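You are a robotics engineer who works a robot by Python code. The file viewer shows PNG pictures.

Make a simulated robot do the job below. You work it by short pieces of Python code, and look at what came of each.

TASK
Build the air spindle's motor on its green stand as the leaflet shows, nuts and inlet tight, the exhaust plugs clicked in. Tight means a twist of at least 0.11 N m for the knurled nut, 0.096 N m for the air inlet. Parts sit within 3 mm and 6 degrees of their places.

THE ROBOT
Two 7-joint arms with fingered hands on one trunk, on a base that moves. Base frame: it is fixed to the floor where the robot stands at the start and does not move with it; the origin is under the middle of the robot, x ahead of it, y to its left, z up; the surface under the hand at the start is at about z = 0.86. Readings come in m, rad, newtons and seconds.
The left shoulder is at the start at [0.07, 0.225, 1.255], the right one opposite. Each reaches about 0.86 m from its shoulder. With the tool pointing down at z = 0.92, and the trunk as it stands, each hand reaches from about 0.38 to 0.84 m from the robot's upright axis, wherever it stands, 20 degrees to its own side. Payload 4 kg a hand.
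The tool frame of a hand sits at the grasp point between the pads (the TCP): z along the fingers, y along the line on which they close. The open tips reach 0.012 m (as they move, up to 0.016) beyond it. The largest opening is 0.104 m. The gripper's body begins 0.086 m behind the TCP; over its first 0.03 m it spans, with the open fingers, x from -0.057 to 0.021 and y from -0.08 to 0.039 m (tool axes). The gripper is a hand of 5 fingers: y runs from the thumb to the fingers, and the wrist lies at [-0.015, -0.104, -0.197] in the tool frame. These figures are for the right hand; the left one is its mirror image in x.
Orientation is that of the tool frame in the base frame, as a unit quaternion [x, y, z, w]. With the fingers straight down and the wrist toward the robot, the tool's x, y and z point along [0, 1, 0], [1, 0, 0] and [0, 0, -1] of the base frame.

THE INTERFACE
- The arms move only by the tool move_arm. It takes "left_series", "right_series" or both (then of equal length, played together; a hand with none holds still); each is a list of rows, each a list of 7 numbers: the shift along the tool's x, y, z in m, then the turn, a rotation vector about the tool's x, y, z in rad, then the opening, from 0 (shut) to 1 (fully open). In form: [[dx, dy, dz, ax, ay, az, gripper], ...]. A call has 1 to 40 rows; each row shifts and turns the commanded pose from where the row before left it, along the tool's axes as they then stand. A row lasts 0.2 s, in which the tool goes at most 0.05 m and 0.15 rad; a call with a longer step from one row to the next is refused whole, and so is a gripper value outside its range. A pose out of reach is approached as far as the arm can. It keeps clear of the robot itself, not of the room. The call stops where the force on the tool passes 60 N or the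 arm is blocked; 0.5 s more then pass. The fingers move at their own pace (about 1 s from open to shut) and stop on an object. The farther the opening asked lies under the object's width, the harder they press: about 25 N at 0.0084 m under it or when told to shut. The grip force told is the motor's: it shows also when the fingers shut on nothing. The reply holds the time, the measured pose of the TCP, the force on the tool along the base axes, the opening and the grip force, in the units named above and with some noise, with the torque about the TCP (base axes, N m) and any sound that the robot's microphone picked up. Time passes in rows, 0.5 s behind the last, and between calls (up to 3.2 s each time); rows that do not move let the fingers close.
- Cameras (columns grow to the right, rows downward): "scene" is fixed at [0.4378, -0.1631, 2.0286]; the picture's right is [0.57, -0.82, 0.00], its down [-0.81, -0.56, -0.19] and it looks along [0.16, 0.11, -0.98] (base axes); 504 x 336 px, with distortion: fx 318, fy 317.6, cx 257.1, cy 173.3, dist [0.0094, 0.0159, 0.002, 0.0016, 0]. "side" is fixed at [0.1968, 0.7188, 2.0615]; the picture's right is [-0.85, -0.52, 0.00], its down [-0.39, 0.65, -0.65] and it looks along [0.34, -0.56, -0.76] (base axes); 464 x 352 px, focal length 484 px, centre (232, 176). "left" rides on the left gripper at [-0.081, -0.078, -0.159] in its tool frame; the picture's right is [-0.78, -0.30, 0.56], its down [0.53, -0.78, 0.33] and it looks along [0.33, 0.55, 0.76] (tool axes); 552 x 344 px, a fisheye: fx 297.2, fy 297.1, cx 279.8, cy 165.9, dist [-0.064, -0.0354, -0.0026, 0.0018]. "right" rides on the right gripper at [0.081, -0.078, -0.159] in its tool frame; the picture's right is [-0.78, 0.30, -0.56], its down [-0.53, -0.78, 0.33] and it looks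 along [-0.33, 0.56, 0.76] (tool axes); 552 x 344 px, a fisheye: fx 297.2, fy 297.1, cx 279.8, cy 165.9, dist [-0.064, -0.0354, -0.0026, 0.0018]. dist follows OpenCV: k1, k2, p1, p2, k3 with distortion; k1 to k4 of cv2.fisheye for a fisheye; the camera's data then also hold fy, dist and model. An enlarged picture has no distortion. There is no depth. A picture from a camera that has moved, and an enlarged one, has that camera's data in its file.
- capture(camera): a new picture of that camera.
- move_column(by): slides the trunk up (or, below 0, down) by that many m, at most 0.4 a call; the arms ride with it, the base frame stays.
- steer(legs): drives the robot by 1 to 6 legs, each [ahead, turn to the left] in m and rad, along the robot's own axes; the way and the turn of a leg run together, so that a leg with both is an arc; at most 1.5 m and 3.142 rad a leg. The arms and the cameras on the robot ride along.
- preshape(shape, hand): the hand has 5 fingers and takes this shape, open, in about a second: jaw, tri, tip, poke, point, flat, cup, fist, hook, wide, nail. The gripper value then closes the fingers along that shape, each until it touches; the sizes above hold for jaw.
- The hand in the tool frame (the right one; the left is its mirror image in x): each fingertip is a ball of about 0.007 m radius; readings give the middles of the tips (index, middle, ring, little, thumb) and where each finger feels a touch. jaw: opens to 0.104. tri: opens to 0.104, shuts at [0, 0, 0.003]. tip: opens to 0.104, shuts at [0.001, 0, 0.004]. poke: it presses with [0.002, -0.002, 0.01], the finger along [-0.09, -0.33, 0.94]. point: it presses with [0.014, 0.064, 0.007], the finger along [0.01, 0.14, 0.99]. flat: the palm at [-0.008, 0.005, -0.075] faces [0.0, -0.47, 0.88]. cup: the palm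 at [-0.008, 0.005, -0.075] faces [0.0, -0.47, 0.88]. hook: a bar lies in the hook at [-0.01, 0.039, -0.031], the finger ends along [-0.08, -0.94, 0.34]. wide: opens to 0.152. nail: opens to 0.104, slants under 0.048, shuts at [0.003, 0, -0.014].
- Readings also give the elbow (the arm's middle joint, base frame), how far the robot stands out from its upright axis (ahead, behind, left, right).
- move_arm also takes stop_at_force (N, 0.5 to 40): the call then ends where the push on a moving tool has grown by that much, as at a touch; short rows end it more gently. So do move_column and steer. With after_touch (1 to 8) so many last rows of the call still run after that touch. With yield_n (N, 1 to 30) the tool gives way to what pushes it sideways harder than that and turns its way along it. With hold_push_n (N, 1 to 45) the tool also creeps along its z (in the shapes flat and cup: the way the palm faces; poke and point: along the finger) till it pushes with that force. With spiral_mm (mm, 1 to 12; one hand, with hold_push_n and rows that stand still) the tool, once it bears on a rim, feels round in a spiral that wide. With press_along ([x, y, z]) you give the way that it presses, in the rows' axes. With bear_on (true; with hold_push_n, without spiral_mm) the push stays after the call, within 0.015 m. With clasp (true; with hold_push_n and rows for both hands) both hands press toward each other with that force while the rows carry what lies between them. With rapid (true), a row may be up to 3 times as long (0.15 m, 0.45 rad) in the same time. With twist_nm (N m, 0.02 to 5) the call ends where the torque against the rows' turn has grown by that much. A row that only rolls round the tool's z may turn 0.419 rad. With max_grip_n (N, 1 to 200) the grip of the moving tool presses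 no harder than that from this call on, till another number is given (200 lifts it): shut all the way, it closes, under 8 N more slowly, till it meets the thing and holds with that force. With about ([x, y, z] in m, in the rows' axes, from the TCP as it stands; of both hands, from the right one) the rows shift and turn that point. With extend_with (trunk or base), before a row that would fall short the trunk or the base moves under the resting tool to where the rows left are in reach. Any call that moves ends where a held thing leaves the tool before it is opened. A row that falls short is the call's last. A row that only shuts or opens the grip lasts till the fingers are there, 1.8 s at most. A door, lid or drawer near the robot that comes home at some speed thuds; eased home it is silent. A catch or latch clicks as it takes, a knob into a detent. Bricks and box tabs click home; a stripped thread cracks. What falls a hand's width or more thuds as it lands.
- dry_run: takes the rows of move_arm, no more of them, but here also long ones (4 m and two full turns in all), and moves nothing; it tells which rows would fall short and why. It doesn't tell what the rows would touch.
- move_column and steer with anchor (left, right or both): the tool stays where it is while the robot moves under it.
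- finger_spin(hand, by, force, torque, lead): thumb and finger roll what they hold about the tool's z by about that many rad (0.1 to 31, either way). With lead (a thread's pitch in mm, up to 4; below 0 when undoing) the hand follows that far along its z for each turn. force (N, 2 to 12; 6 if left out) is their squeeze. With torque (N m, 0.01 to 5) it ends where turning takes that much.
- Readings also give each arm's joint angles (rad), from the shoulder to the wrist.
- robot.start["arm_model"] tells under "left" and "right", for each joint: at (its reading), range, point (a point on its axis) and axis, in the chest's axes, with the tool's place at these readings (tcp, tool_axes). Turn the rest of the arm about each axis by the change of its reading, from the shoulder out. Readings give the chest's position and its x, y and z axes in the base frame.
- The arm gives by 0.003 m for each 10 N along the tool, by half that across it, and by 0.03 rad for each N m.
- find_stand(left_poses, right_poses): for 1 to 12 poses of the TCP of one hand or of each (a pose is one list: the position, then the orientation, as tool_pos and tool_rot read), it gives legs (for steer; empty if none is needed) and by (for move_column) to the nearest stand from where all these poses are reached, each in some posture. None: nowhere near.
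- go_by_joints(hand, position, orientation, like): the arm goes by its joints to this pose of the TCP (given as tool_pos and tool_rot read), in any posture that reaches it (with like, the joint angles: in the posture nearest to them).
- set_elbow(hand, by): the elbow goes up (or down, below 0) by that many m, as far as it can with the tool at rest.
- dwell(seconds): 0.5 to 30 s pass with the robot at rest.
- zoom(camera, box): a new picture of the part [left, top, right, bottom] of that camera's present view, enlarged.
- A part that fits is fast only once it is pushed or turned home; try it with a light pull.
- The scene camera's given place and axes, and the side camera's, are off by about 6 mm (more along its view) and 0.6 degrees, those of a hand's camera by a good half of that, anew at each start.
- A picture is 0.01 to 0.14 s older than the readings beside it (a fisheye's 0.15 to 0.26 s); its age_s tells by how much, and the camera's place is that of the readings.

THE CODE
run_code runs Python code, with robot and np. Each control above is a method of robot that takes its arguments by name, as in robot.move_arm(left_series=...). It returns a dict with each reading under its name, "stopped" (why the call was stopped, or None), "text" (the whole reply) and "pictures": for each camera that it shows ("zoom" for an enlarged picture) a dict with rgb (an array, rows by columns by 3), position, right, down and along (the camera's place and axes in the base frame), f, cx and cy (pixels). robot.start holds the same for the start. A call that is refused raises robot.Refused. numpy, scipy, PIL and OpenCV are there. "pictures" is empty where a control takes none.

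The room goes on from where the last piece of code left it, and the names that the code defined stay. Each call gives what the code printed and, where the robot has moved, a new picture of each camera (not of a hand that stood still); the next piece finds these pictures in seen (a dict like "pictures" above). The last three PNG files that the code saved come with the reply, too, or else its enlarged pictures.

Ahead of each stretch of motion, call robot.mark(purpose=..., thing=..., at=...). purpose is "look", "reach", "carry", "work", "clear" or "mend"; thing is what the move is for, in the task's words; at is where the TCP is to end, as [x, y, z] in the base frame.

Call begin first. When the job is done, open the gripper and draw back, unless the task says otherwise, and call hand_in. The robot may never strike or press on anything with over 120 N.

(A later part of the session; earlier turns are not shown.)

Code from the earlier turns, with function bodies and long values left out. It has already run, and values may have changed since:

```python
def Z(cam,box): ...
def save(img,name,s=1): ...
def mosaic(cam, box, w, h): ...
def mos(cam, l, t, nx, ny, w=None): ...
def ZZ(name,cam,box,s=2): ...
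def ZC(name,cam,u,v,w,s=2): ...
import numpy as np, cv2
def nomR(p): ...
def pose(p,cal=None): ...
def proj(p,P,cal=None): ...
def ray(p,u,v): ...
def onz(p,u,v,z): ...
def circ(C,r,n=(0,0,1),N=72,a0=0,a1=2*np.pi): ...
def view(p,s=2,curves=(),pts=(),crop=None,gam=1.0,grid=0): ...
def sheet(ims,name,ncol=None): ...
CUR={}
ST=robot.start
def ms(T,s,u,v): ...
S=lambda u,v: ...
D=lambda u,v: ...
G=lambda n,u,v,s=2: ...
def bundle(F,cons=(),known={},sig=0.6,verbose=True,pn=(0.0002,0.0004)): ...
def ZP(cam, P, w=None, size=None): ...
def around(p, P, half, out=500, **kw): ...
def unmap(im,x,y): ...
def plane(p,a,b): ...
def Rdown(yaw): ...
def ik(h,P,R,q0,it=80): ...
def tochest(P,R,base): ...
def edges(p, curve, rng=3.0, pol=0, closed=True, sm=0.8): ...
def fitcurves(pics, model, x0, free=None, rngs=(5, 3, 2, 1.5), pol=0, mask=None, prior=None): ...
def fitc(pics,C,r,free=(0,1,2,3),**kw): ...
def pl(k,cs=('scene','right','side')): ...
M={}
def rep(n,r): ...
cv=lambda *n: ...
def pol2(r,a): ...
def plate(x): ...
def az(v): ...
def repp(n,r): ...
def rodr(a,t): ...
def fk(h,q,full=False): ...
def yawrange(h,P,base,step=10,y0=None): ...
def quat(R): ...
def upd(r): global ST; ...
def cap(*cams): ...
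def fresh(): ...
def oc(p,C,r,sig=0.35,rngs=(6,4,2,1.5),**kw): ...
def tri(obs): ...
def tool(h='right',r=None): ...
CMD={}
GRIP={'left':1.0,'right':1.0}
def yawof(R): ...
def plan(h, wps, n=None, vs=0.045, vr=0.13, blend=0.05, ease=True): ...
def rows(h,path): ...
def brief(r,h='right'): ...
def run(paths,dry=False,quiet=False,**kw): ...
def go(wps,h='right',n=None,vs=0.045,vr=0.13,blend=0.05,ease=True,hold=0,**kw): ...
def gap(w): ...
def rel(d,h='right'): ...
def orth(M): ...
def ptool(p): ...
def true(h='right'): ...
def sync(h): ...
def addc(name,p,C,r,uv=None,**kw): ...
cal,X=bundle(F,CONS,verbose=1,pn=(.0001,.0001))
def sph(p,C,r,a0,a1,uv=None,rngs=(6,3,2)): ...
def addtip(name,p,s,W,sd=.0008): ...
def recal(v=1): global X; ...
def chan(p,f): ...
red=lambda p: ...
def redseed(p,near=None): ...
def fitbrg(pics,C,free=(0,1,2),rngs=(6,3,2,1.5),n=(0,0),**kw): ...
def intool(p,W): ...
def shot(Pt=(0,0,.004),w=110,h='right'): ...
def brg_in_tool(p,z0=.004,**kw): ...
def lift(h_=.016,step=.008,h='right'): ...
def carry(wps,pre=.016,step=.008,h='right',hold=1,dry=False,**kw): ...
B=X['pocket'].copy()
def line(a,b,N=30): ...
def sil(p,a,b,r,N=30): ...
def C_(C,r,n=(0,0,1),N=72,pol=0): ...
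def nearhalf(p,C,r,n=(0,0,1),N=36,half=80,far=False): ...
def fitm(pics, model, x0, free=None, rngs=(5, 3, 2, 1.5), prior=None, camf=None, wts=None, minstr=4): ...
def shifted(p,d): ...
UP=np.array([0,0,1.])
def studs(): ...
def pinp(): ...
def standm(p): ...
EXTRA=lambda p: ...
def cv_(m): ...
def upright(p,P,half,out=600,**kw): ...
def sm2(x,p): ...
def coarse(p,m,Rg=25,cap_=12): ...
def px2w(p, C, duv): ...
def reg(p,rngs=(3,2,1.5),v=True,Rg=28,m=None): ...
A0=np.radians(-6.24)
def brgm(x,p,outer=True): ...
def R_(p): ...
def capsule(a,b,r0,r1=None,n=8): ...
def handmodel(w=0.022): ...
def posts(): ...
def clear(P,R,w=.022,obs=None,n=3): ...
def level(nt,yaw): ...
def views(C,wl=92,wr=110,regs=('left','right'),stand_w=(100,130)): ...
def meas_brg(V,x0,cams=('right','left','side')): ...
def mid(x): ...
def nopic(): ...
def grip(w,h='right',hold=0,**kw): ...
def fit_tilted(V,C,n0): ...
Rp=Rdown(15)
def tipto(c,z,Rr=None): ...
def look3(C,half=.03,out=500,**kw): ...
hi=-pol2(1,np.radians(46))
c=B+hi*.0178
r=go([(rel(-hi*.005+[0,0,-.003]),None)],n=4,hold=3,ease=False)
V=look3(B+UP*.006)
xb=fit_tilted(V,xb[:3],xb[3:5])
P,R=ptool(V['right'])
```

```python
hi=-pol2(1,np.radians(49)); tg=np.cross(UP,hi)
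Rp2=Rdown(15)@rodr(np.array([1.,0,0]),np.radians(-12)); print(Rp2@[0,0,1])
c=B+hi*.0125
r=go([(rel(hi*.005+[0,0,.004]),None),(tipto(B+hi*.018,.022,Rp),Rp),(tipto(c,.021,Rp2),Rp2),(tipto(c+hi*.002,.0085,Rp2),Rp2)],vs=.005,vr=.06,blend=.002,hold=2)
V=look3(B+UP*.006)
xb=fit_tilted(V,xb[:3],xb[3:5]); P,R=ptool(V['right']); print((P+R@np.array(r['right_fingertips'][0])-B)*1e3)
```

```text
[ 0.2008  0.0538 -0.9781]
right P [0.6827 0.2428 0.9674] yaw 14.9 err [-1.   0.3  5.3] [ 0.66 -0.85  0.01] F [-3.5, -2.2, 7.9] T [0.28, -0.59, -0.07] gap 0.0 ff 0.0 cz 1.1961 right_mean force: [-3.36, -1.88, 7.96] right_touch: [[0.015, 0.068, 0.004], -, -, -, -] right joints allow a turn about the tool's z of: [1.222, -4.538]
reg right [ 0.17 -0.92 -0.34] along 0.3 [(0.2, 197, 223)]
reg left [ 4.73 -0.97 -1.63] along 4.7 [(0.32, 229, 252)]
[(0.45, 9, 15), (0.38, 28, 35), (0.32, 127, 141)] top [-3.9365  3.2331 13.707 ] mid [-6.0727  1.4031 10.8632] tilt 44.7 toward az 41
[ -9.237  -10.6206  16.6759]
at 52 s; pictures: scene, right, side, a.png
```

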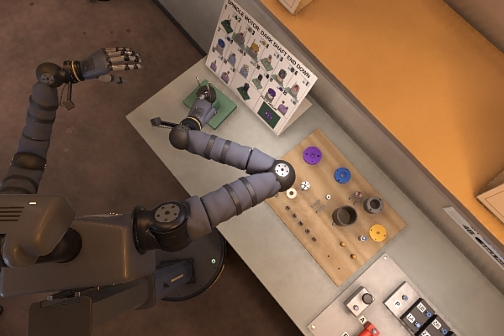

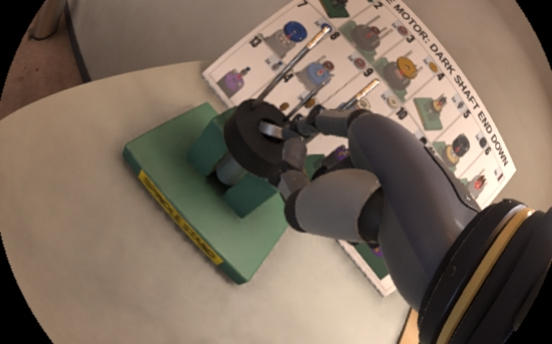

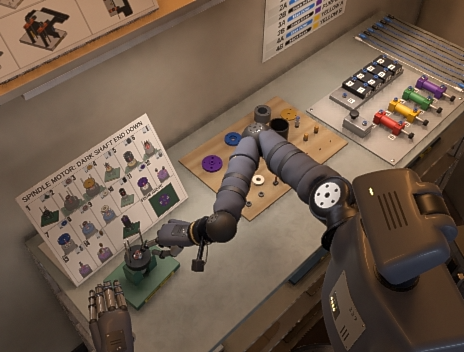

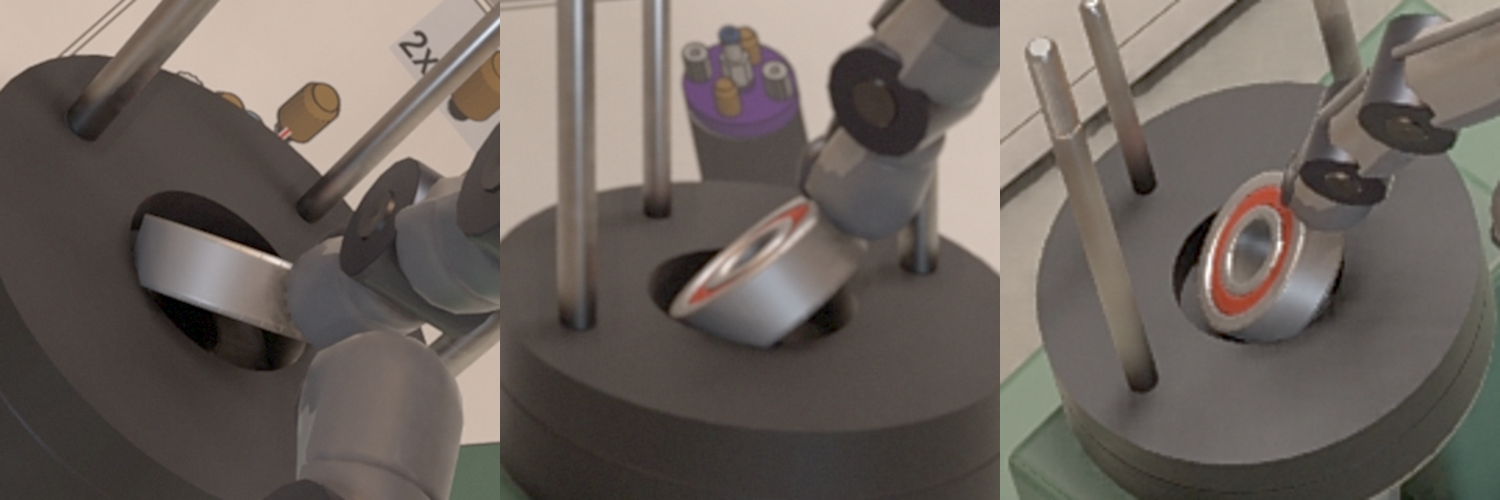

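```python
r=go([(rel(hi*.006+[0,0,.002]),None),(rel(hi*.008+[0,0,.016]),None)],vs=.003,blend=.001,hold=3)
V=look3(B+UP*.006)
xb=fit_tilted(V,B+UP*.004,[.25,.29]); P,R=ptool(V['right']); print((P+R@np.array(r['right_fingertips'][0])-B)*1e3)
```

```text
right P [0.6793 0.2374 0.9784] yaw 14.9 err [0.8 0.9 0.3] [-0.06  0.29 -0.05] F [0.1, -0.2, 0.2] T [0.01, 0.01, 0.01] gap 0.0 ff 0.1 cz 1.1943 right_mean force: [0.12, -0.17, -0.03] right joints allow a turn about the tool's z of: [0.349, -4.538]
reg right [-2.18  0.14  0.11] along -1.9 [(0.27, 187, 213)]
reg left [ 5.52  0.05 -0.82] along 4.4 [(0.32, 227, 266)]
[(0.22, 110, 144), (0.48, 134, 144), (0.14, 144, 144)] top [-0.2159 -0.3144 -0.4664] mid [-0.2632 -0.3226 -4.4661] tilt 0.7 toward az 10
[-14.6919 -17.7934  24.7374]
at 55 s; pictures: scene, right, side, a.png
```

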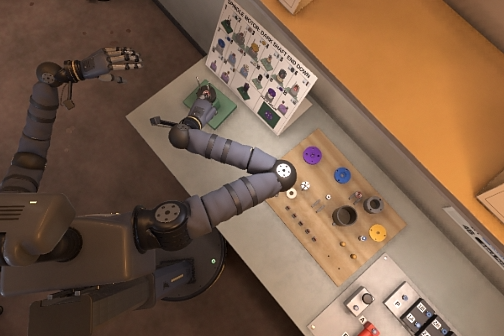

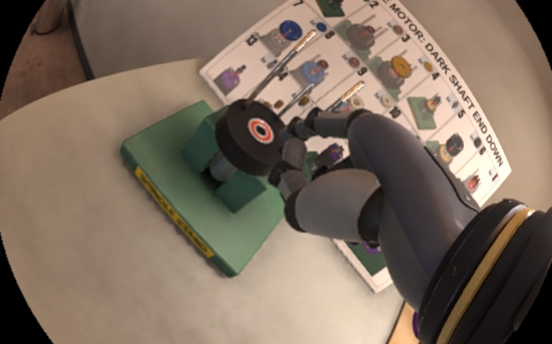

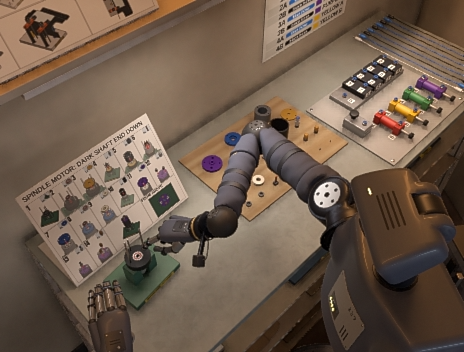

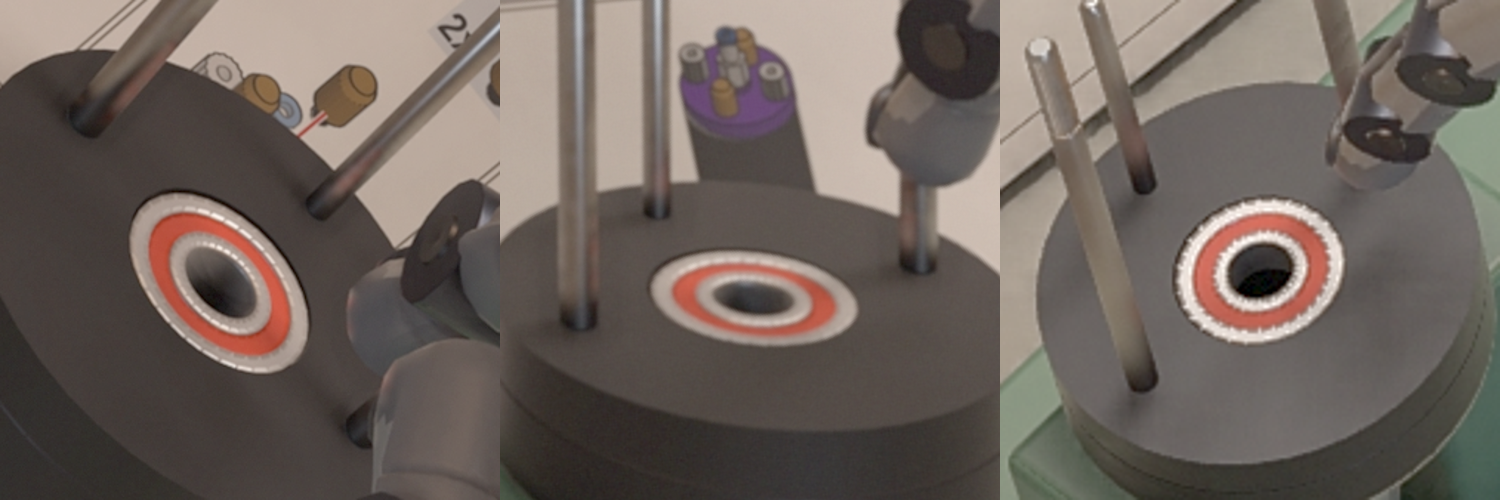

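```python
robot.mark(purpose='work',thing='first bearing',at=list(tipto(B,.005)))
c=B+hi*.002
r=go([(tipto(c,.02),None),(tipto(c,-.004),None)],vs=.006,blend=.004,hold=1)
V=look3(B+UP*.003,out=400)
```

```text
right P [0.6921 0.2518 0.955 ] yaw 15.0 err [ 0.2 -0.2  5.4] [ 0.45 -0.55  0.07] F [-1.9, 0.0, 5.9] T [0.21, -0.34, 0.04] gap 0.0 ff 0.0 cz 1.1935 right_touch: [[0.0157, 0.0683, 0.0033], -, -, -, -] right joints allow a turn about the tool's z of: [1.222, -4.538]
reg right [-0.35 -0.24 -1.17] along 0.2 [(0.36, 148, 174)]
reg left [ 4.05 -0.01 -1.86] along 3.7 [(0.32, 202, 248)]
at 57 s; pictures: scene, right, side, a.png
```

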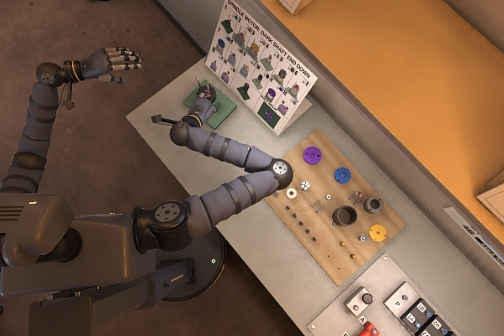

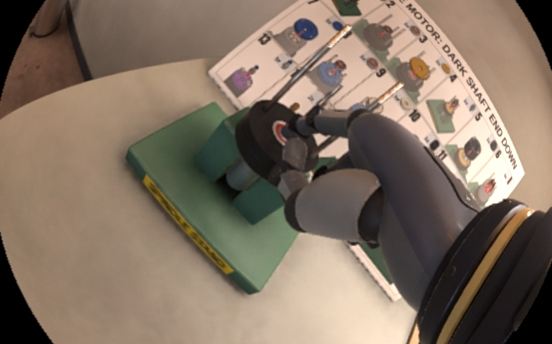

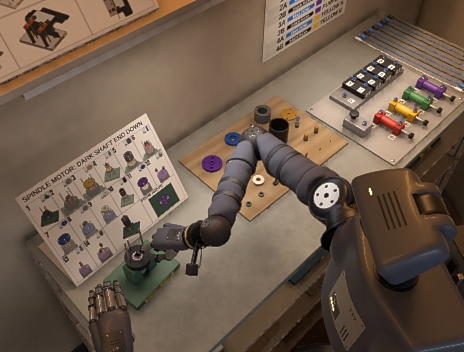

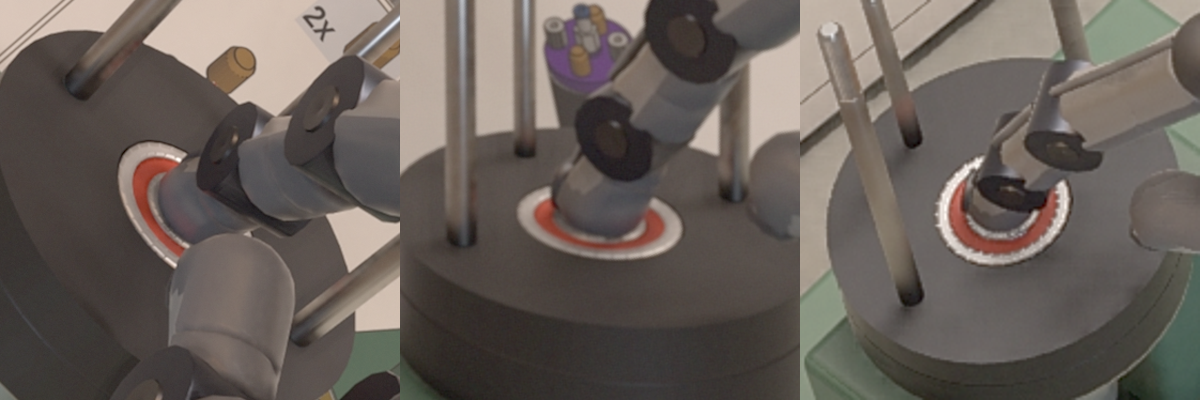

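```python
robot.mark(purpose='clear',thing='first bearing',at=[0.72,0.25,1.10])
r=go([(rel([0,0,.03]),None),(rel([-.01,-.003,.10]),Rdown(20)),([.722,.25,1.095],Rdown(40))],vs=.03,blend=.02)
robot.mark(purpose='reach',thing='yellow plate',at=[0.703,-0.504,0.875])
r=upd(robot.preshape(shape='nail',hand='right')); GRIP['right']=1.0
r=grip(.048,hold=2); print(r['right_fingertips'])
def profile(name='a.png',half=.055,Pt=(0,0,-.02),out=800):
    fresh(); P,R=tool(); ps=ZP('left',B+[0,0,.035],w=100); DL=reg(ps)
    pL=shifted(ZP('left',P+R@np.array(Pt),size=half*2.9),DL)
    grid=np.array([P+R@[0,y,z] for y in np.arange(-.05,.051,.01) for z in np.arange(-.05,.011,.01)])
    return upright(pL,P+R@np.array(Pt),half,out,gam=.5,curves=[grid],pts=[P+R@np.array(t) for t in ST['right_fingertips']])
im=profile(); sheet([im,view(shot((0,0,-.005),w=170),800/552,gam=.6)],'a.png')
```

```text
right P [0.7219 0.2527 1.0961] yaw 39.8 err [-0.1  2.7  1.1] [-0.36  0.04 -0.16] F [0.6, 0.7, 0.2] T [-0.03, 0.01, 0.03] gap 0.0 ff 0.1 cz 1.1978 right joints allow a turn about the tool's z of: [2.443, -3.491]
right P [0.7215 0.2528 1.0957] yaw 39.7 err [-0.5  2.8  0.7] [-0.26 -0.01 -0.31] F [1.1, 0.0, -0.3] T [0.0, 0.01, 0.02] gap 0.0485 ff 0.0 cz 1.1978 right_mean force: [-0.11, 0.1, -0.21] right joints allow a turn about the tool's z of: [2.443, -3.491]
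[[0.0006, 0.0312, -0.0132], [-0.0096, -0.0041, -0.0471], [-0.0244, -0.0081, -0.0552], [-0.0374, -0.0082, -0.0621], [0.0012, -0.0324, -0.0141]]
reg left [ 4.71 -0.27 -1.48] along 4.2 [(0.33, 254, 297)]
at 62 s; pictures: scene, right, side, a.png
```

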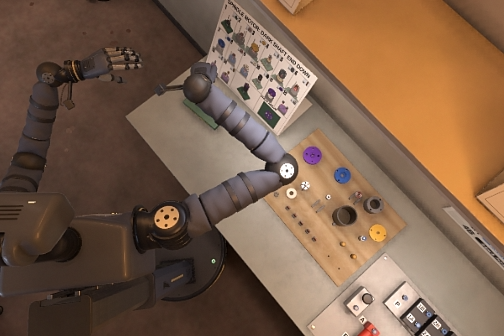

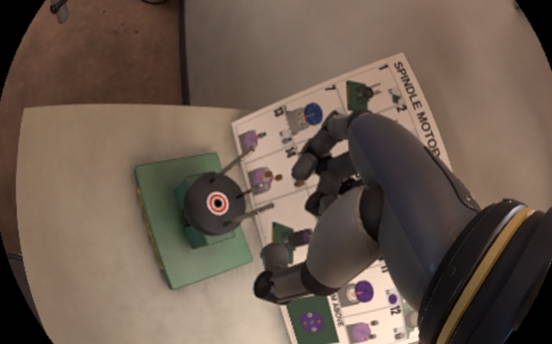

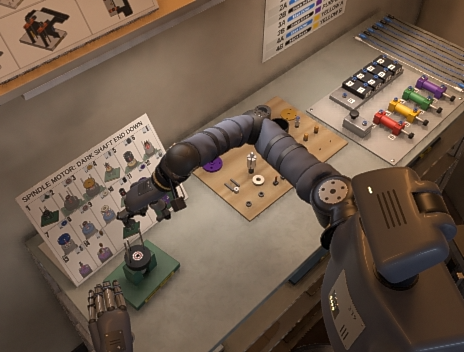

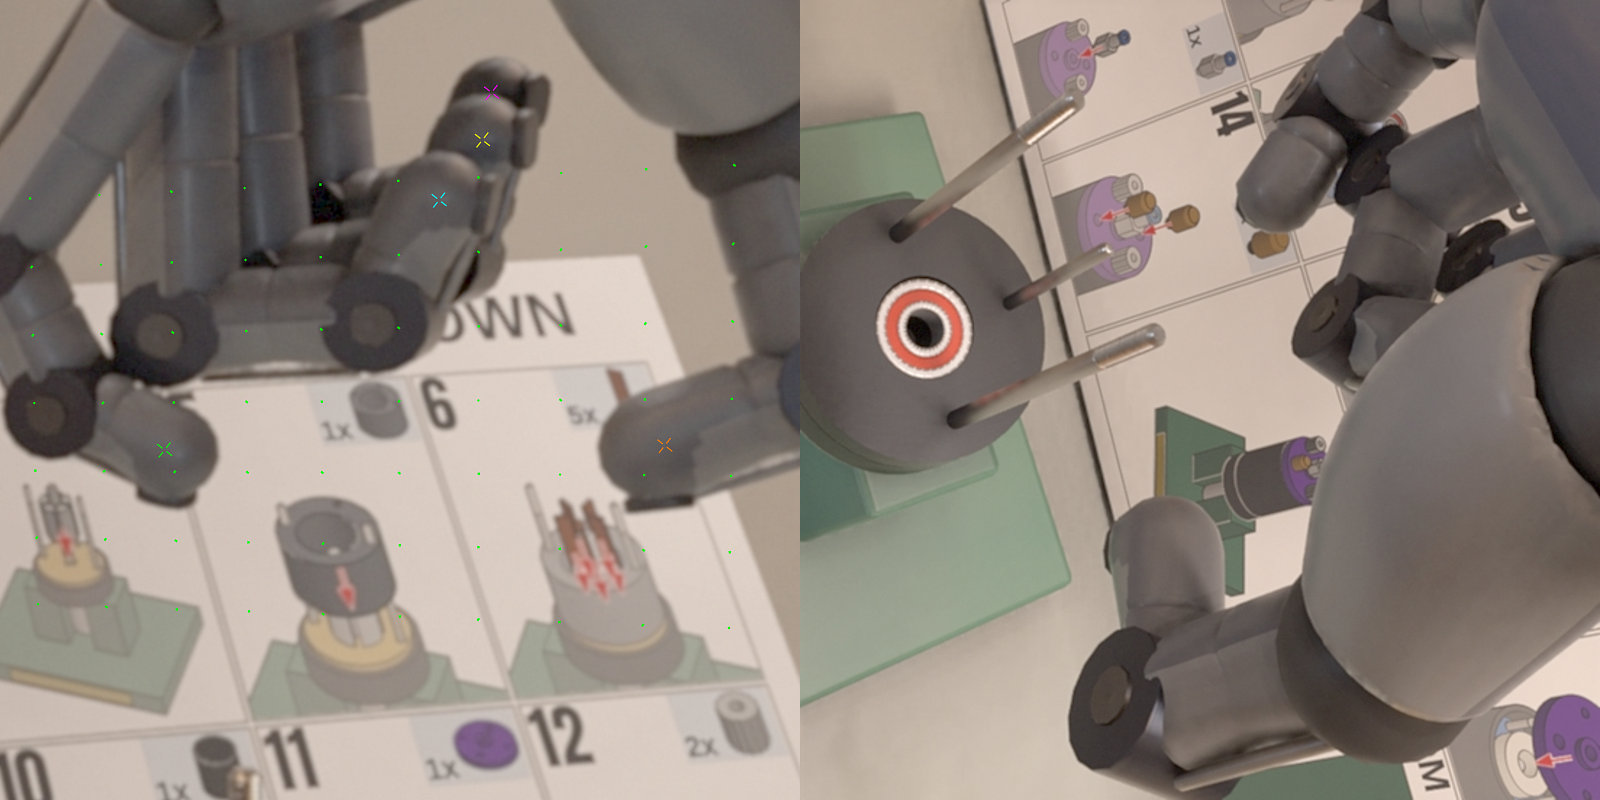

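```python
def refit_parts():
    for n,k in[('yelP','yel'),('blueP','blue'),('cylP','cyl')]:
        x0=M[n].copy(); x0[:3]=X[{'yel':'yel','blue':'blue','cyl':'cylb'}[k]]
        if k=='cyl': x0[:3]-=[.00045,.00236,0]
        repp(n,fitcurves(pl(k,('scene','side')),plate,x0,rngs=(4,2,1.5)))
refit_parts()
Y=M['yelP'][:3].copy(); dyaw=np.degrees(A0-M['yelP'][3]); ypick=64-dyaw; print(dyaw,ypick)
w_=[([.69,0.0,1.06],Rdown(0),gap(.064)),([.70,-.40,1.01],Rdown(-80)),([Y[0],Y[1],.96],Rdown(ypick)),([Y[0],Y[1],.905],Rdown(ypick))]
go(w_,dry=True,blend=.08)
```

```text
yelP [ 701.15 -505.06  874.  ] az -166.9 [29.97 25.    2.82 25.    2.42] (0.09, 285, 286)
blueP [ 806.35 -290.17  878.64] az 85.84 [29.97 25.01  2.81 24.96  2.4 ] (0.07, 246, 247)
cylP [ 773.08 -437.6   909.38] az -101.02 [29.96 25.    2.79 25.01  2.38] (0.07, 285, 287)
160.65731489001996 -96.65731489001996
every row is in reach
right fingertips at the last pose, as now bent (base frame): [[0.698, -0.536, 0.92], [0.692, -0.5, 0.954], [0.677, -0.494, 0.962], [0.665, -0.492, 0.969], [0.705, -0.473, 0.921]]
at 62 s; pictures: scene, side
```

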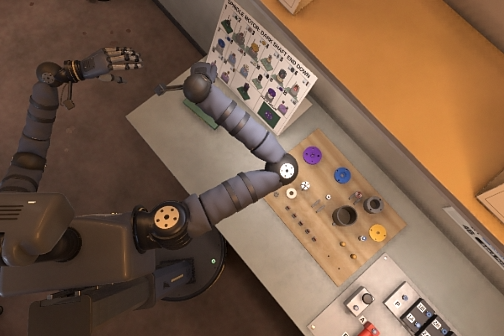

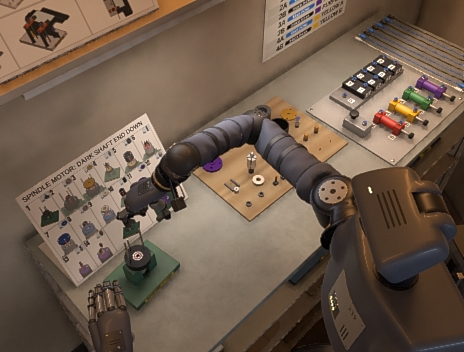

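```python
w_[-1]=([Y[0],Y[1],.888],Rdown(ypick))
robot.mark(purpose='reach',thing='yellow plate',at=[Y[0],Y[1],0.87])
r=go(w_,blend=.08,hold=1); print(r['right_fingertips'],r['right_joint angles'])
def platem(x,p,T=.0056,Rr=.03,hole=.00543,bottom=True):
    n=np.array([x[4],x[5],1.]);n/=np.linalg.norm(n); C=x[:3]; e1=pol2(1,x[3]);e1=e1-n*(e1@n);e1/=np.linalg.norm(e1);e2=np.cross(n,e1)
    o=[C_(C,Rr-.00003,n,96),C_(C+.025*e2,.0028,n,24),C_(C-.025*e2,.0028,n,24),C_(C+.025*e1,.0024,n,24)]
    if hole: o.append(C_(C,hole,n,36))
    if bottom: o.append(nearhalf(p,C-n*T,Rr,n,48,70))
    return o
def fitpart(pics,model,x0,free,Rg=25,rngs=(5,3,2,1.5),**kw):
    x0=np.array(x0,float); obs=[(p,*(proj(p,x0[:3])+coarse(p,model(x0,p),Rg))) for p in pics]
    if len(pics)>1: x0[:3],e=tri(obs)
    else: x0[:3]=onz(*obs[0],x0[2])
    return fitm(pics,model,x0,free=free,rngs=rngs,**kw)
fresh(); p=ZP('right',Y,w=170)
x,q=fitpart([p],platem,np.r_[M['yelP'][:4],0,0],(0,1,2,3)); print(q,'in tool',intool(p,x[:3])*1e3,'az rel',np.degrees(x[3])-yawof(ptool(p)[1]),x[:3])
P,R=ptool(p); tips=[P+R@np.array(t) for t in r['right_fingertips']]
sheet([view(p,1.2,curves=cv_(platem(x,p)),pts=tips,gam=.7),view(ZP('side',Y+UP*.02),1.6,gam=.6)],'a.png')
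```

```text
right P [ 0.7006 -0.5044  0.8893] yaw -96.4 err [-0.6  0.7  1.3] [-0.24 -0.1   0.23] F [0.0, 0.6, 0.4] T [0.0, 0.01, 0.01] gap 0.0639 ff 0.1 cz 1.1969 right joints allow a turn about the tool's z of: [0.524, -1.745]
[[0.0001, 0.0389, -0.0021], [-0.0096, -0.0041, -0.0471], [-0.0244, -0.0081, -0.0552], [-0.0374, -0.0082, -0.0621], [0.0004, -0.0406, -0.0029]] [1.37, 2.021, -1.986, 1.023, 1.257, -1.056, 1.648]
[(0.21, 203, 229)] in tool [-1.278  -0.2218 15.7047] az rel -70.27161369246413 [ 0.7015 -0.5042  0.8744]
at 67 s; pictures: scene, right, side, a.png
```

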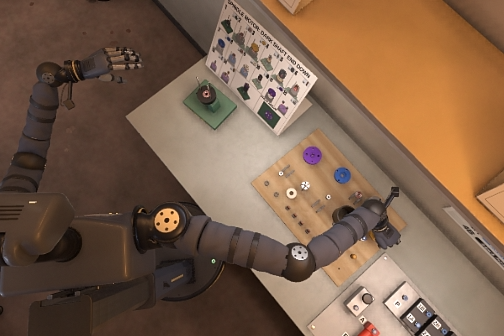

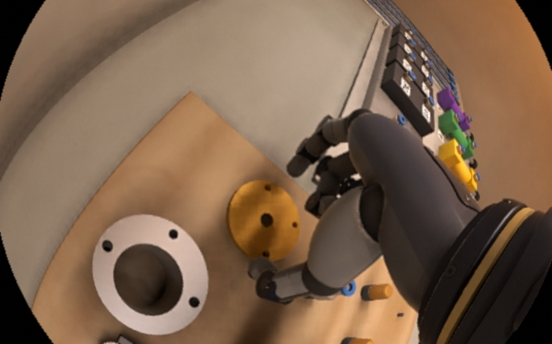

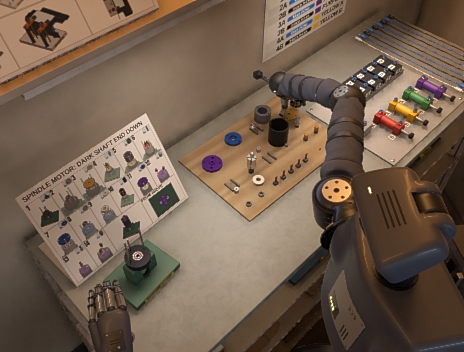

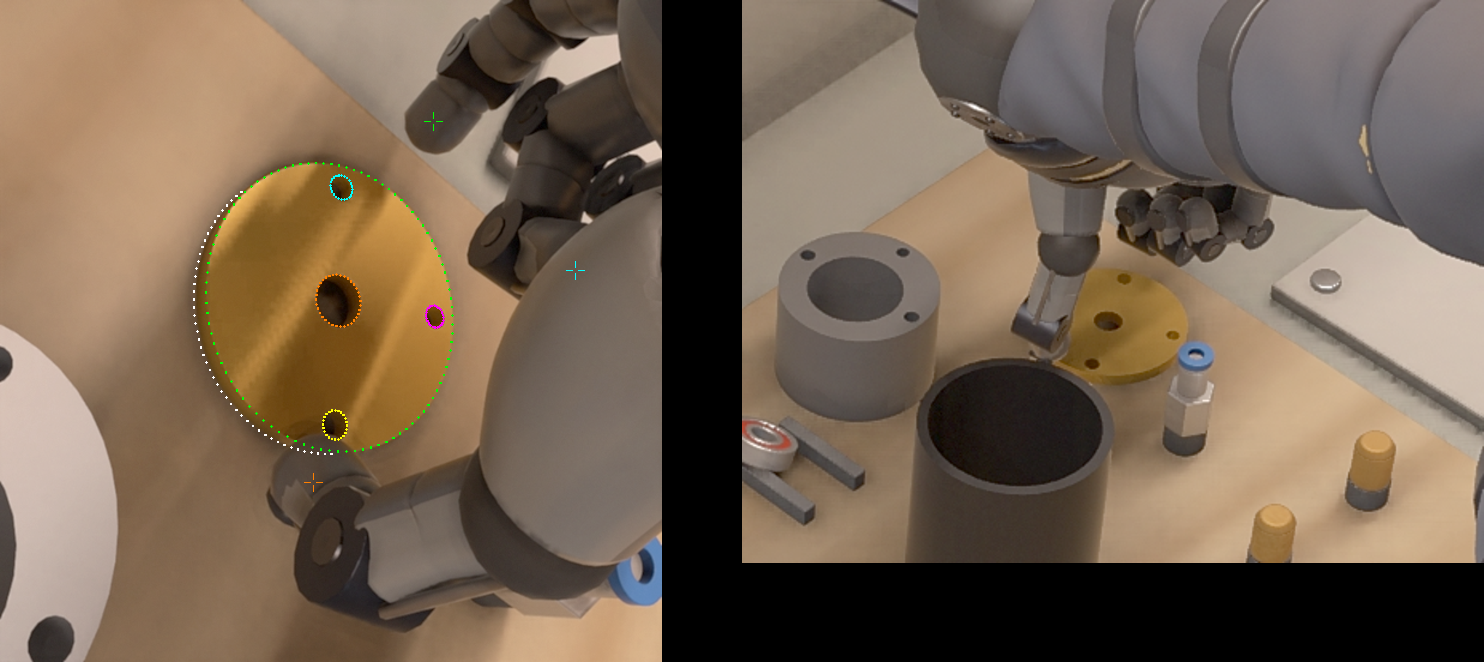

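```python
Rr=CMD['right'][1]; d=Rr@np.array([-.0015,.0004,0])
r=go([(rel(d+[0,0,-.004]),None,gap(.060)),(rel(d+[0,0,-.022]),None)],vs=.003,blend=.001,ease=False,stop_at_force=3.5); print(r['right_fingertips'])
r=run({'right':[(CMD['right'][0],CMD['right'][1],0.0)]*3},max_grip_n=5,hold_push_n=3); print(r['right_fingertips'])
fresh(); p=ZP('right',Y,w=170)
x,q=fitpart([p],platem,np.r_[M['yelP'][:4],0,0],(0,1,2,3,4,5)); print(q,'in tool',intool(p,x[:3])*1e3,'az rel',np.degrees(x[3])-yawof(ptool(p)[1]),x)
sheet([view(p,1.2,curves=cv_(platem(x,p)),gam=.7),around(ZP('side',Y),Y,.05,660,gam=.6)],'a.png')
```

```text
right P [ 0.6987 -0.5062  0.8722] yaw -96.4 err [0. 0. 0.] [-0.12 -0.11  0.23] F [0.1, 0.4, 1.6] T [0.03, -0.02, -0.01] gap 0.0602 ff 0.0 cz 1.1968 right_touch: [-, -, -, -, [-0.0033, -0.0367, 0.0043]] right joints allow a turn about the tool's z of: [0.524, -0.873] stopped in row 8 (right hand): the force on the tool changed by as much as was asked; the commanded pose now lies on the row's line, as far along as the tool got
[[-0.0001, 0.0364, -0.0051], [-0.0096, -0.0041, -0.0471], [-0.0247, -0.0064, -0.0561], [-0.0366, -0.0078, -0.0619], [-0.0004, -0.0381, -0.0062]]
right P [ 0.7008 -0.5044  0.8714] yaw -96.4 err [0. 0. 0.] [-0.12 -0.11  0.23] F [-0.2, 0.2, 0.7] T [0.01, 0.02, 0.02] gap 0.0 ff 5.4 cz 1.1969 right_mean force: [0.03, 0.44, 0.21] right joints allow a turn about the tool's z of: [0.524, -0.873]
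[[0.0041, 0.0039, -0.0139], [-0.0087, -0.0038, -0.0508], [-0.0244, -0.0068, -0.0588], [-0.0361, -0.0076, -0.0652], [0.0033, -0.0081, -0.0148]]
[(0.23, 109, 130)] in tool [-0.1601 -0.4638 -4.6321] az rel -70.46075069486596 [ 0.7021 -0.5048  0.8753 -2.913  -0.0031 -0.0181]
at 73 s; pictures: scene, right, side, a.png
```

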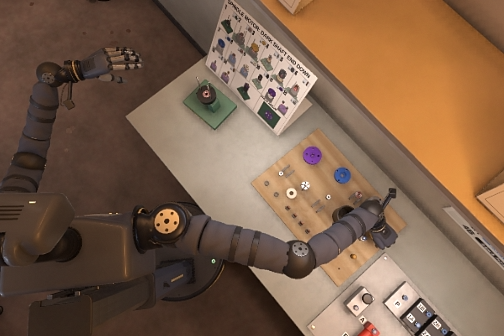

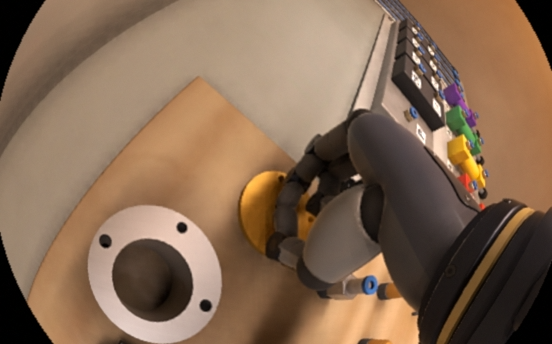

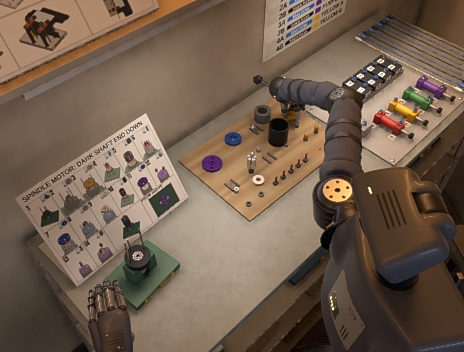

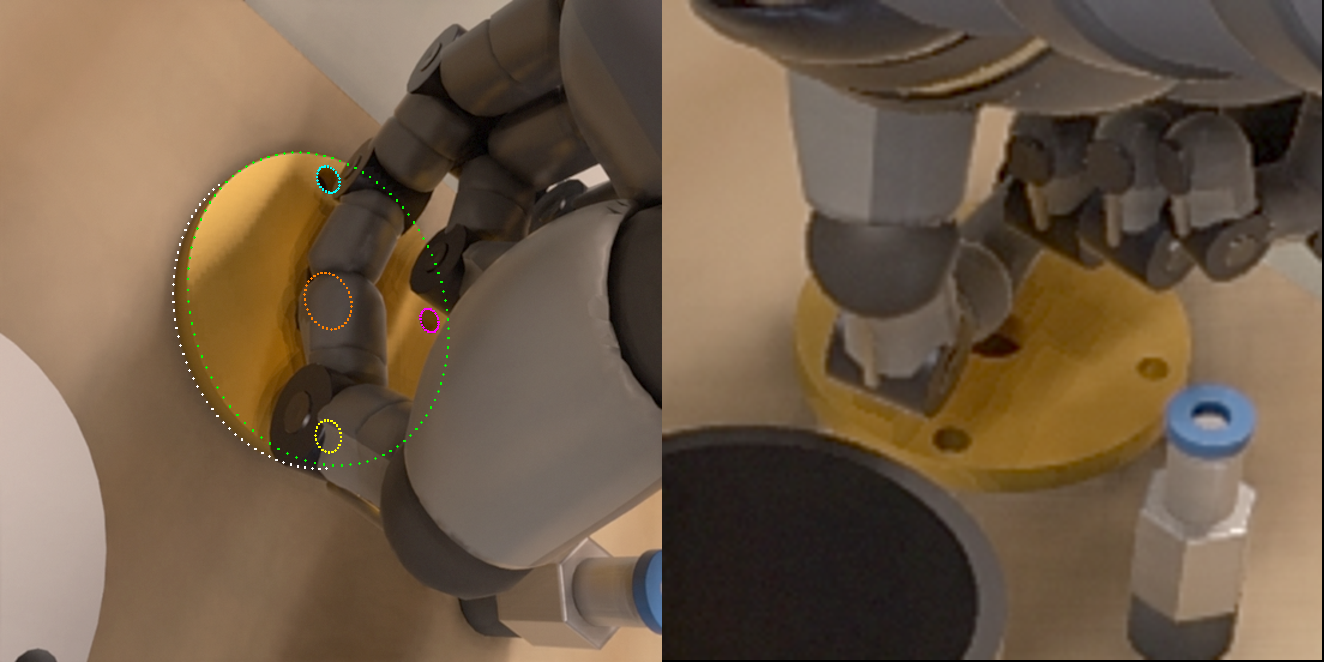

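```python
robot.mark(purpose='mend',thing='yellow plate',at=[Y[0],Y[1],0.866])
P0_,Rr=CMD['right']; P0_=np.r_[P0_[:2],0]
def at(z,w): return (P0_+[0,0,z],Rr,gap(w))
r=run({'right':[at(.8815,.0),at(.8815,.061),at(.8815,.061),at(.8815,.061),at(.876,.061),at(.8715,.061),at(.8715,.061)]},max_grip_n=7); print(r['right_fingertips'])
fresh(); p=ZP('right',Y,w=170)
x,q=fitpart([p],platem,np.r_[M['yelP'][:4],0,0],(0,1,2,3)); print(q,'in tool',intool(p,x[:3])*1e3)
sheet([view(p,1.2,curves=cv_(platem(x,p)),gam=.7)],'a.png')
```

```text
right P [ 0.7008 -0.5064  0.8741] yaw -96.5 err [ 0.  -2.   2.6] [-0.12 -0.11  0.12] F [0.2, 0.0, 5.7] T [0.0, 0.01, -0.01] gap 0.061 ff 0.0 cz 1.1966 right_touch: [[0.0029, 0.0379, 0.0051], -, -, -, [-0.0033, -0.0383, 0.0043]] right joints allow a turn about the tool's z of: [0.524, -0.873]
[[0.0, 0.0381, -0.0044], [-0.0084, -0.0044, -0.0478], [-0.0251, -0.0072, -0.0556], [-0.0357, -0.0075, -0.0619], [0.0004, -0.038, -0.0052]]
[(0.21, 190, 208)] in tool [-0.6673 -1.1186 -1.1178]
at 75 s; pictures: scene, right, side, a.png
```

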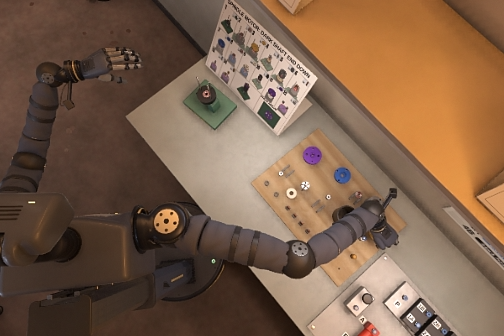

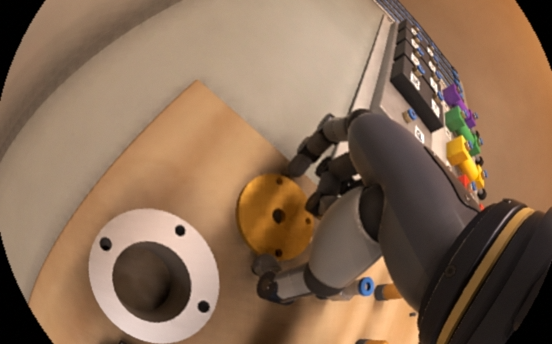

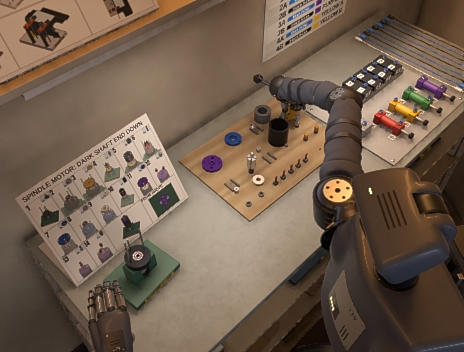

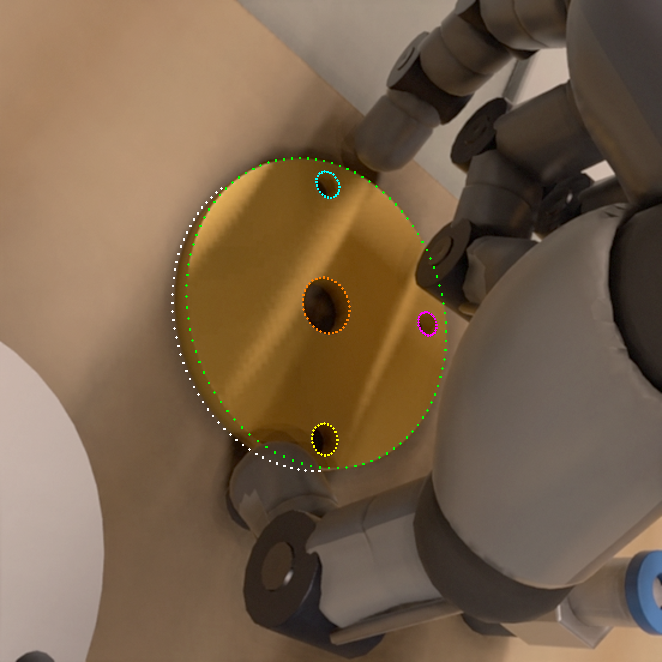

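```python
P0_=P0_+Rr@np.array([-.0007,-.0007,0])
r=run({'right':[at(.8695,.0575),at(.8672,.054),at(.8658,.0505),at(.8655,.047),at(.8655,.047),at(.8655,.047)]},max_grip_n=7); print(r['right_fingertips'])
fresh(); p=ZP('right',Y,w=170)
x,q=fitpart([p],platem,np.r_[M['yelP'][:4],0,0],(0,1,2,3,4,5)); print(q,'in tool',intool(p,x[:3])*1e3,x)
sheet([view(p,1.2,curves=cv_(platem(x,p)),gam=.7),around(ZP('side',Y),Y,.05,660,gam=.6)],'a.png')
```

```text
right P [ 0.7004 -0.5049  0.8707] yaw -96.7 err [ 0.2 -1.3  5.2] [-0.25 -0.33  0.01] F [1.6, 1.6, 14.3] T [0.06, 0.0, -0.02] gap 0.058 ff 4.8 cz 1.198 right_mean force: [1.52, 1.01, 14.53] right_touch: [[0.0034, 0.0321, 0.0007], -, -, -, [-0.0034, -0.034, 0.0008]] right joints allow a turn about the tool's z of: [0.524, -0.873]
[[-0.0001, 0.0335, -0.0049], [-0.0079, -0.0043, -0.0551], [-0.025, -0.0064, -0.0632], [-0.036, -0.0074, -0.0683], [0.0002, -0.0367, -0.008]]
[(0.17, 183, 204)] in tool [ 0.1205 -1.1743 -3.7331] [ 0.7019 -0.5031  0.8735 -2.9147  0.0004 -0.0004]
at 76 s; pictures: scene, right, side, a.png
```

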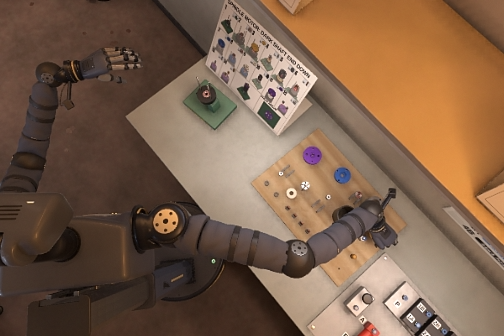

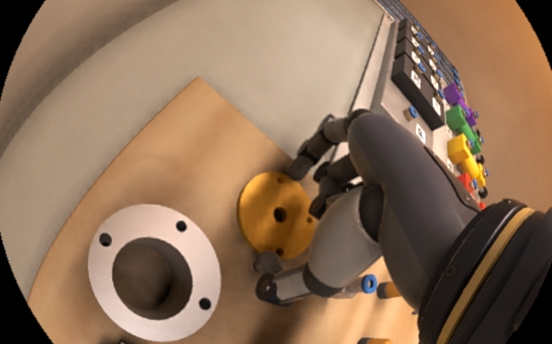

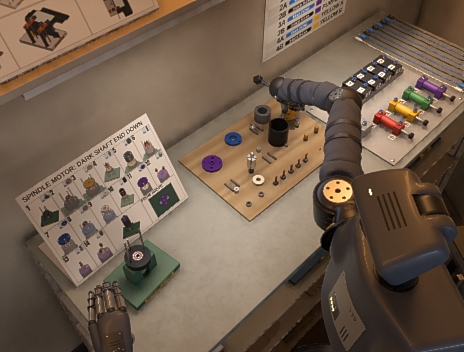

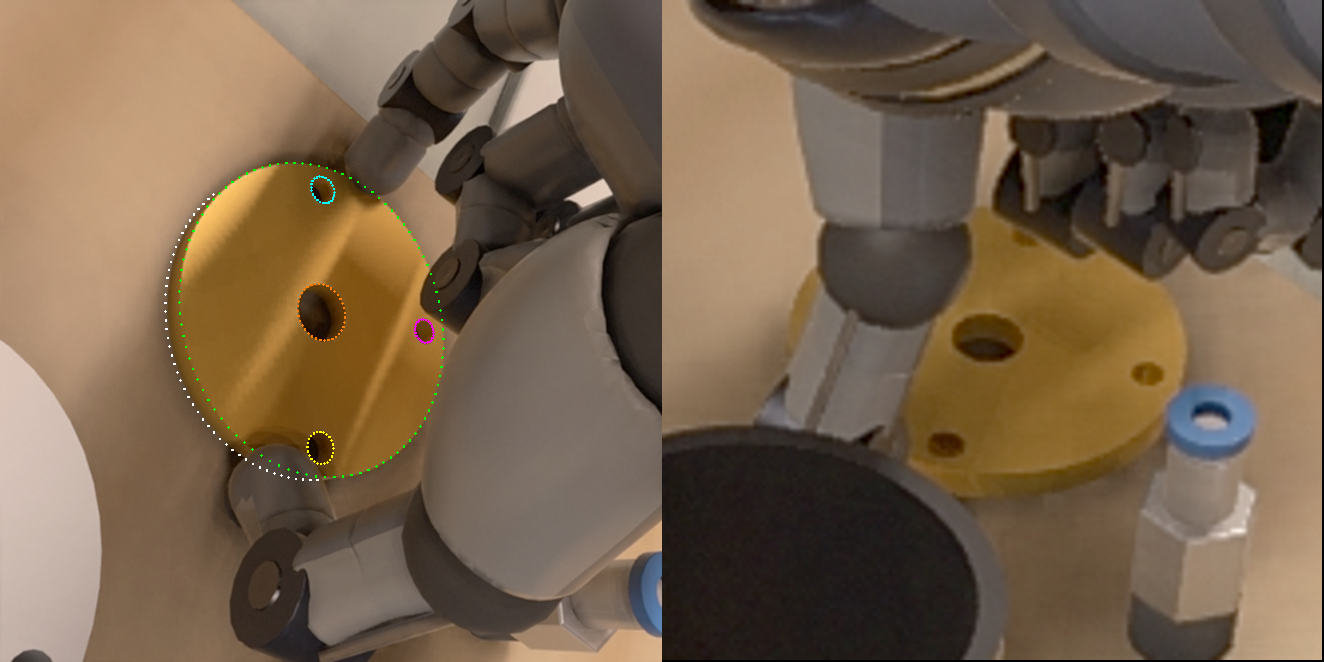

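```python
robot.mark(purpose='carry',thing='yellow plate',at=[Y[0],Y[1],0.88])
r=run({'right':[at(.869,.047),at(.873,.047),at(.877,.047),at(.880,.047)]+[at(.880,.047)]*5},max_grip_n=7); print(r['right_fingertips'])
def plate_in_tool(z=-.003,model=platem,azr=-70.3,w=170,show=True):
    fresh(); P,R=ptool(CUR['right']); C=P+R@[0,0,z]; p=ZP('right',C,w=w)
    x,q=fitpart([p],model,np.r_[C,np.radians(yawof(R)+azr),0,0],range(6),rngs=(12,8,5,3,2,1.5)); n=np.r_[x[4:6],1];n/=np.linalg.norm(n)
    print(q,'in tool',intool(p,x[:3])*1e3,'n',R.T@n,'az rel %.2f'%((np.degrees(x[3])-yawof(R)+180)%360-180))
    if show: sheet([view(p,1.1,curves=cv_(model(x,p)),gam=.7),around(ZP('side',C),C,.05,600,gam=.6)],'a.png')
    return x,p
x,p=plate_in_tool()
```

```text
right P [ 0.6972 -0.5045  0.8788] yaw -96.5 err [0. 0. 0.] [-0.23  0.01  0.12] F [-0.7, 0.3, 0.4] T [0.01, -0.01, -0.04] gap 0.0544 ff 6.8 cz 1.1976 right_mean force: [-0.82, 0.21, -0.14] right joints allow a turn about the tool's z of: [0.524, -0.873] stopped in row 6 (right hand): the held thing left the tool; the commanded pose is now the measured one
[[0.0013, 0.0272, -0.0094], [-0.0087, -0.0037, -0.058], [-0.0252, -0.0051, -0.0656], [-0.0378, -0.0059, -0.0695], [0.0001, -0.0285, -0.0098]]
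[(0.14, 179, 200)] in tool [ 1.2712 -1.874   4.2078] n [ 0.0016  0.0034 -1.    ] az rel -71.00
at 78 s; pictures: scene, right, side, a.png
```

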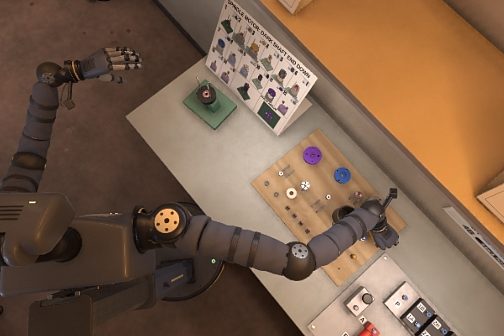

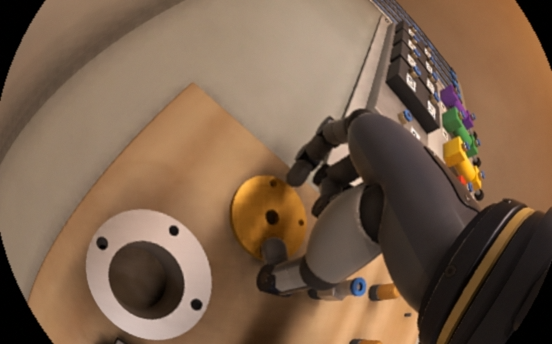

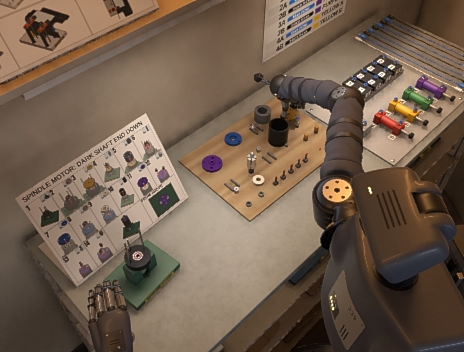

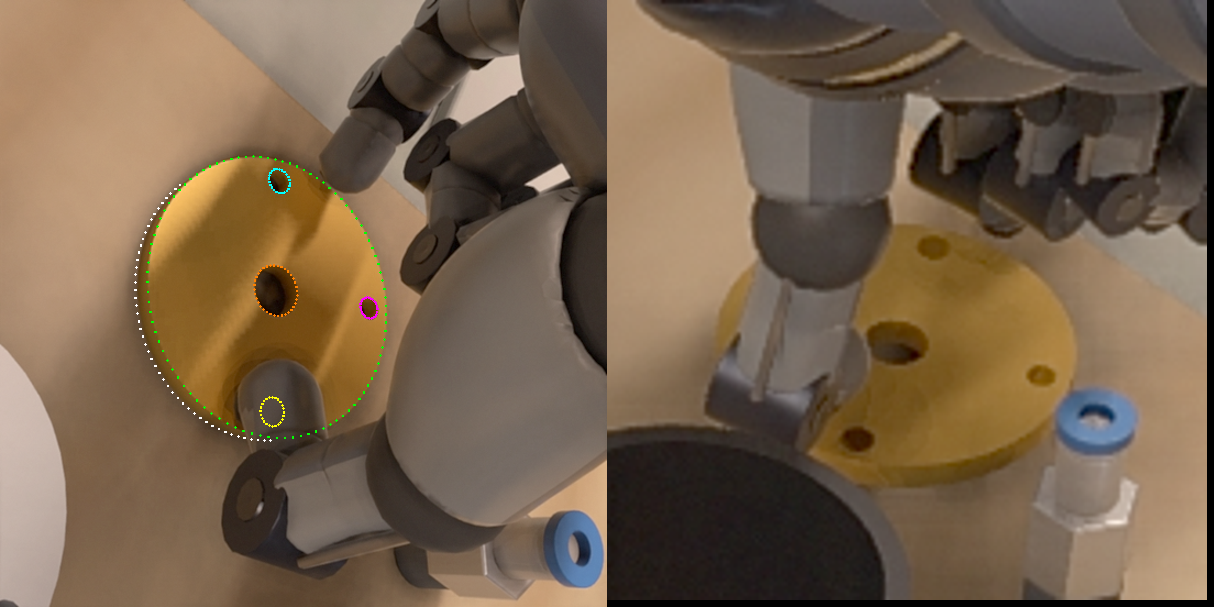

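```python
robot.mark(purpose='mend',thing='yellow plate',at=[Y[0],Y[1],0.866])
Pn=CMD['right'][0]; CMD['right']=(np.r_[P0_[:2],Pn[2]],Rr)   # the stop reset the command to the measured pose
P0_=P0_+Rr@np.array([.0010,-.0010,0])
r=run({'right':[at(.8805,.061),at(.8805,.061),at(.876,.061),at(.872,.061),at(.872,.061)]},max_grip_n=18)
x,p=plate_in_tool(z=-.001,show=False)
r=run({'right':[at(.8703,.0575),at(.8683,.054),at(.867,.0505),at(.8665,.0455)]+[at(.8665,.0455)]*4},max_grip_n=18); print(r['right_fingertips'])
x,p=plate_in_tool()
```

```text
right P [ 0.6988 -0.505   0.8738] yaw -96.4 err [-2.5 -2.3  1.8] [-0.01 -0.11  0.23] F [-0.4, 0.0, 5.9] T [0.18, -0.02, 0.02] gap 0.061 ff 0.0 cz 1.1964 right_touch: [-, -, -, -, [-0.003, -0.0379, 0.0048]] right joints allow a turn about the tool's z of: [0.524, -0.873]
[(0.17, 191, 214)] in tool [ 0.7912 -0.5726 -1.0525] n [ 0.0012  0.0031 -1.    ] az rel -71.00
right P [ 0.6998 -0.5044  0.8701] yaw -96.4 err [-1.5 -1.7  3.6] [-0.24 -0.22  0.23] F [-0.1, 0.6, 9.3] T [0.07, -0.03, 0.03] gap 0.056 ff 17.6 cz 1.1976 right_mean force: [-0.83, 1.69, 10.64] right_touch: [[-0.002, 0.0292, -0.0011], -, -, -, [0.0011, -0.03, -0.0011]] right joints allow a turn about the tool's z of: [0.524, -0.873]
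[[-0.0004, 0.0317, -0.0071], [-0.0094, -0.0028, -0.0575], [-0.0248, -0.0054, -0.0656], [-0.037, -0.0059, -0.0704], [-0.0016, -0.0331, -0.0095]]
[(0.17, 156, 178)] in tool [-0.0727 -0.7713 -3.5289] n [ 0.0035  0.0052 -1.    ] az rel -71.15
at 81 s; pictures: scene, right, side, a.png
```

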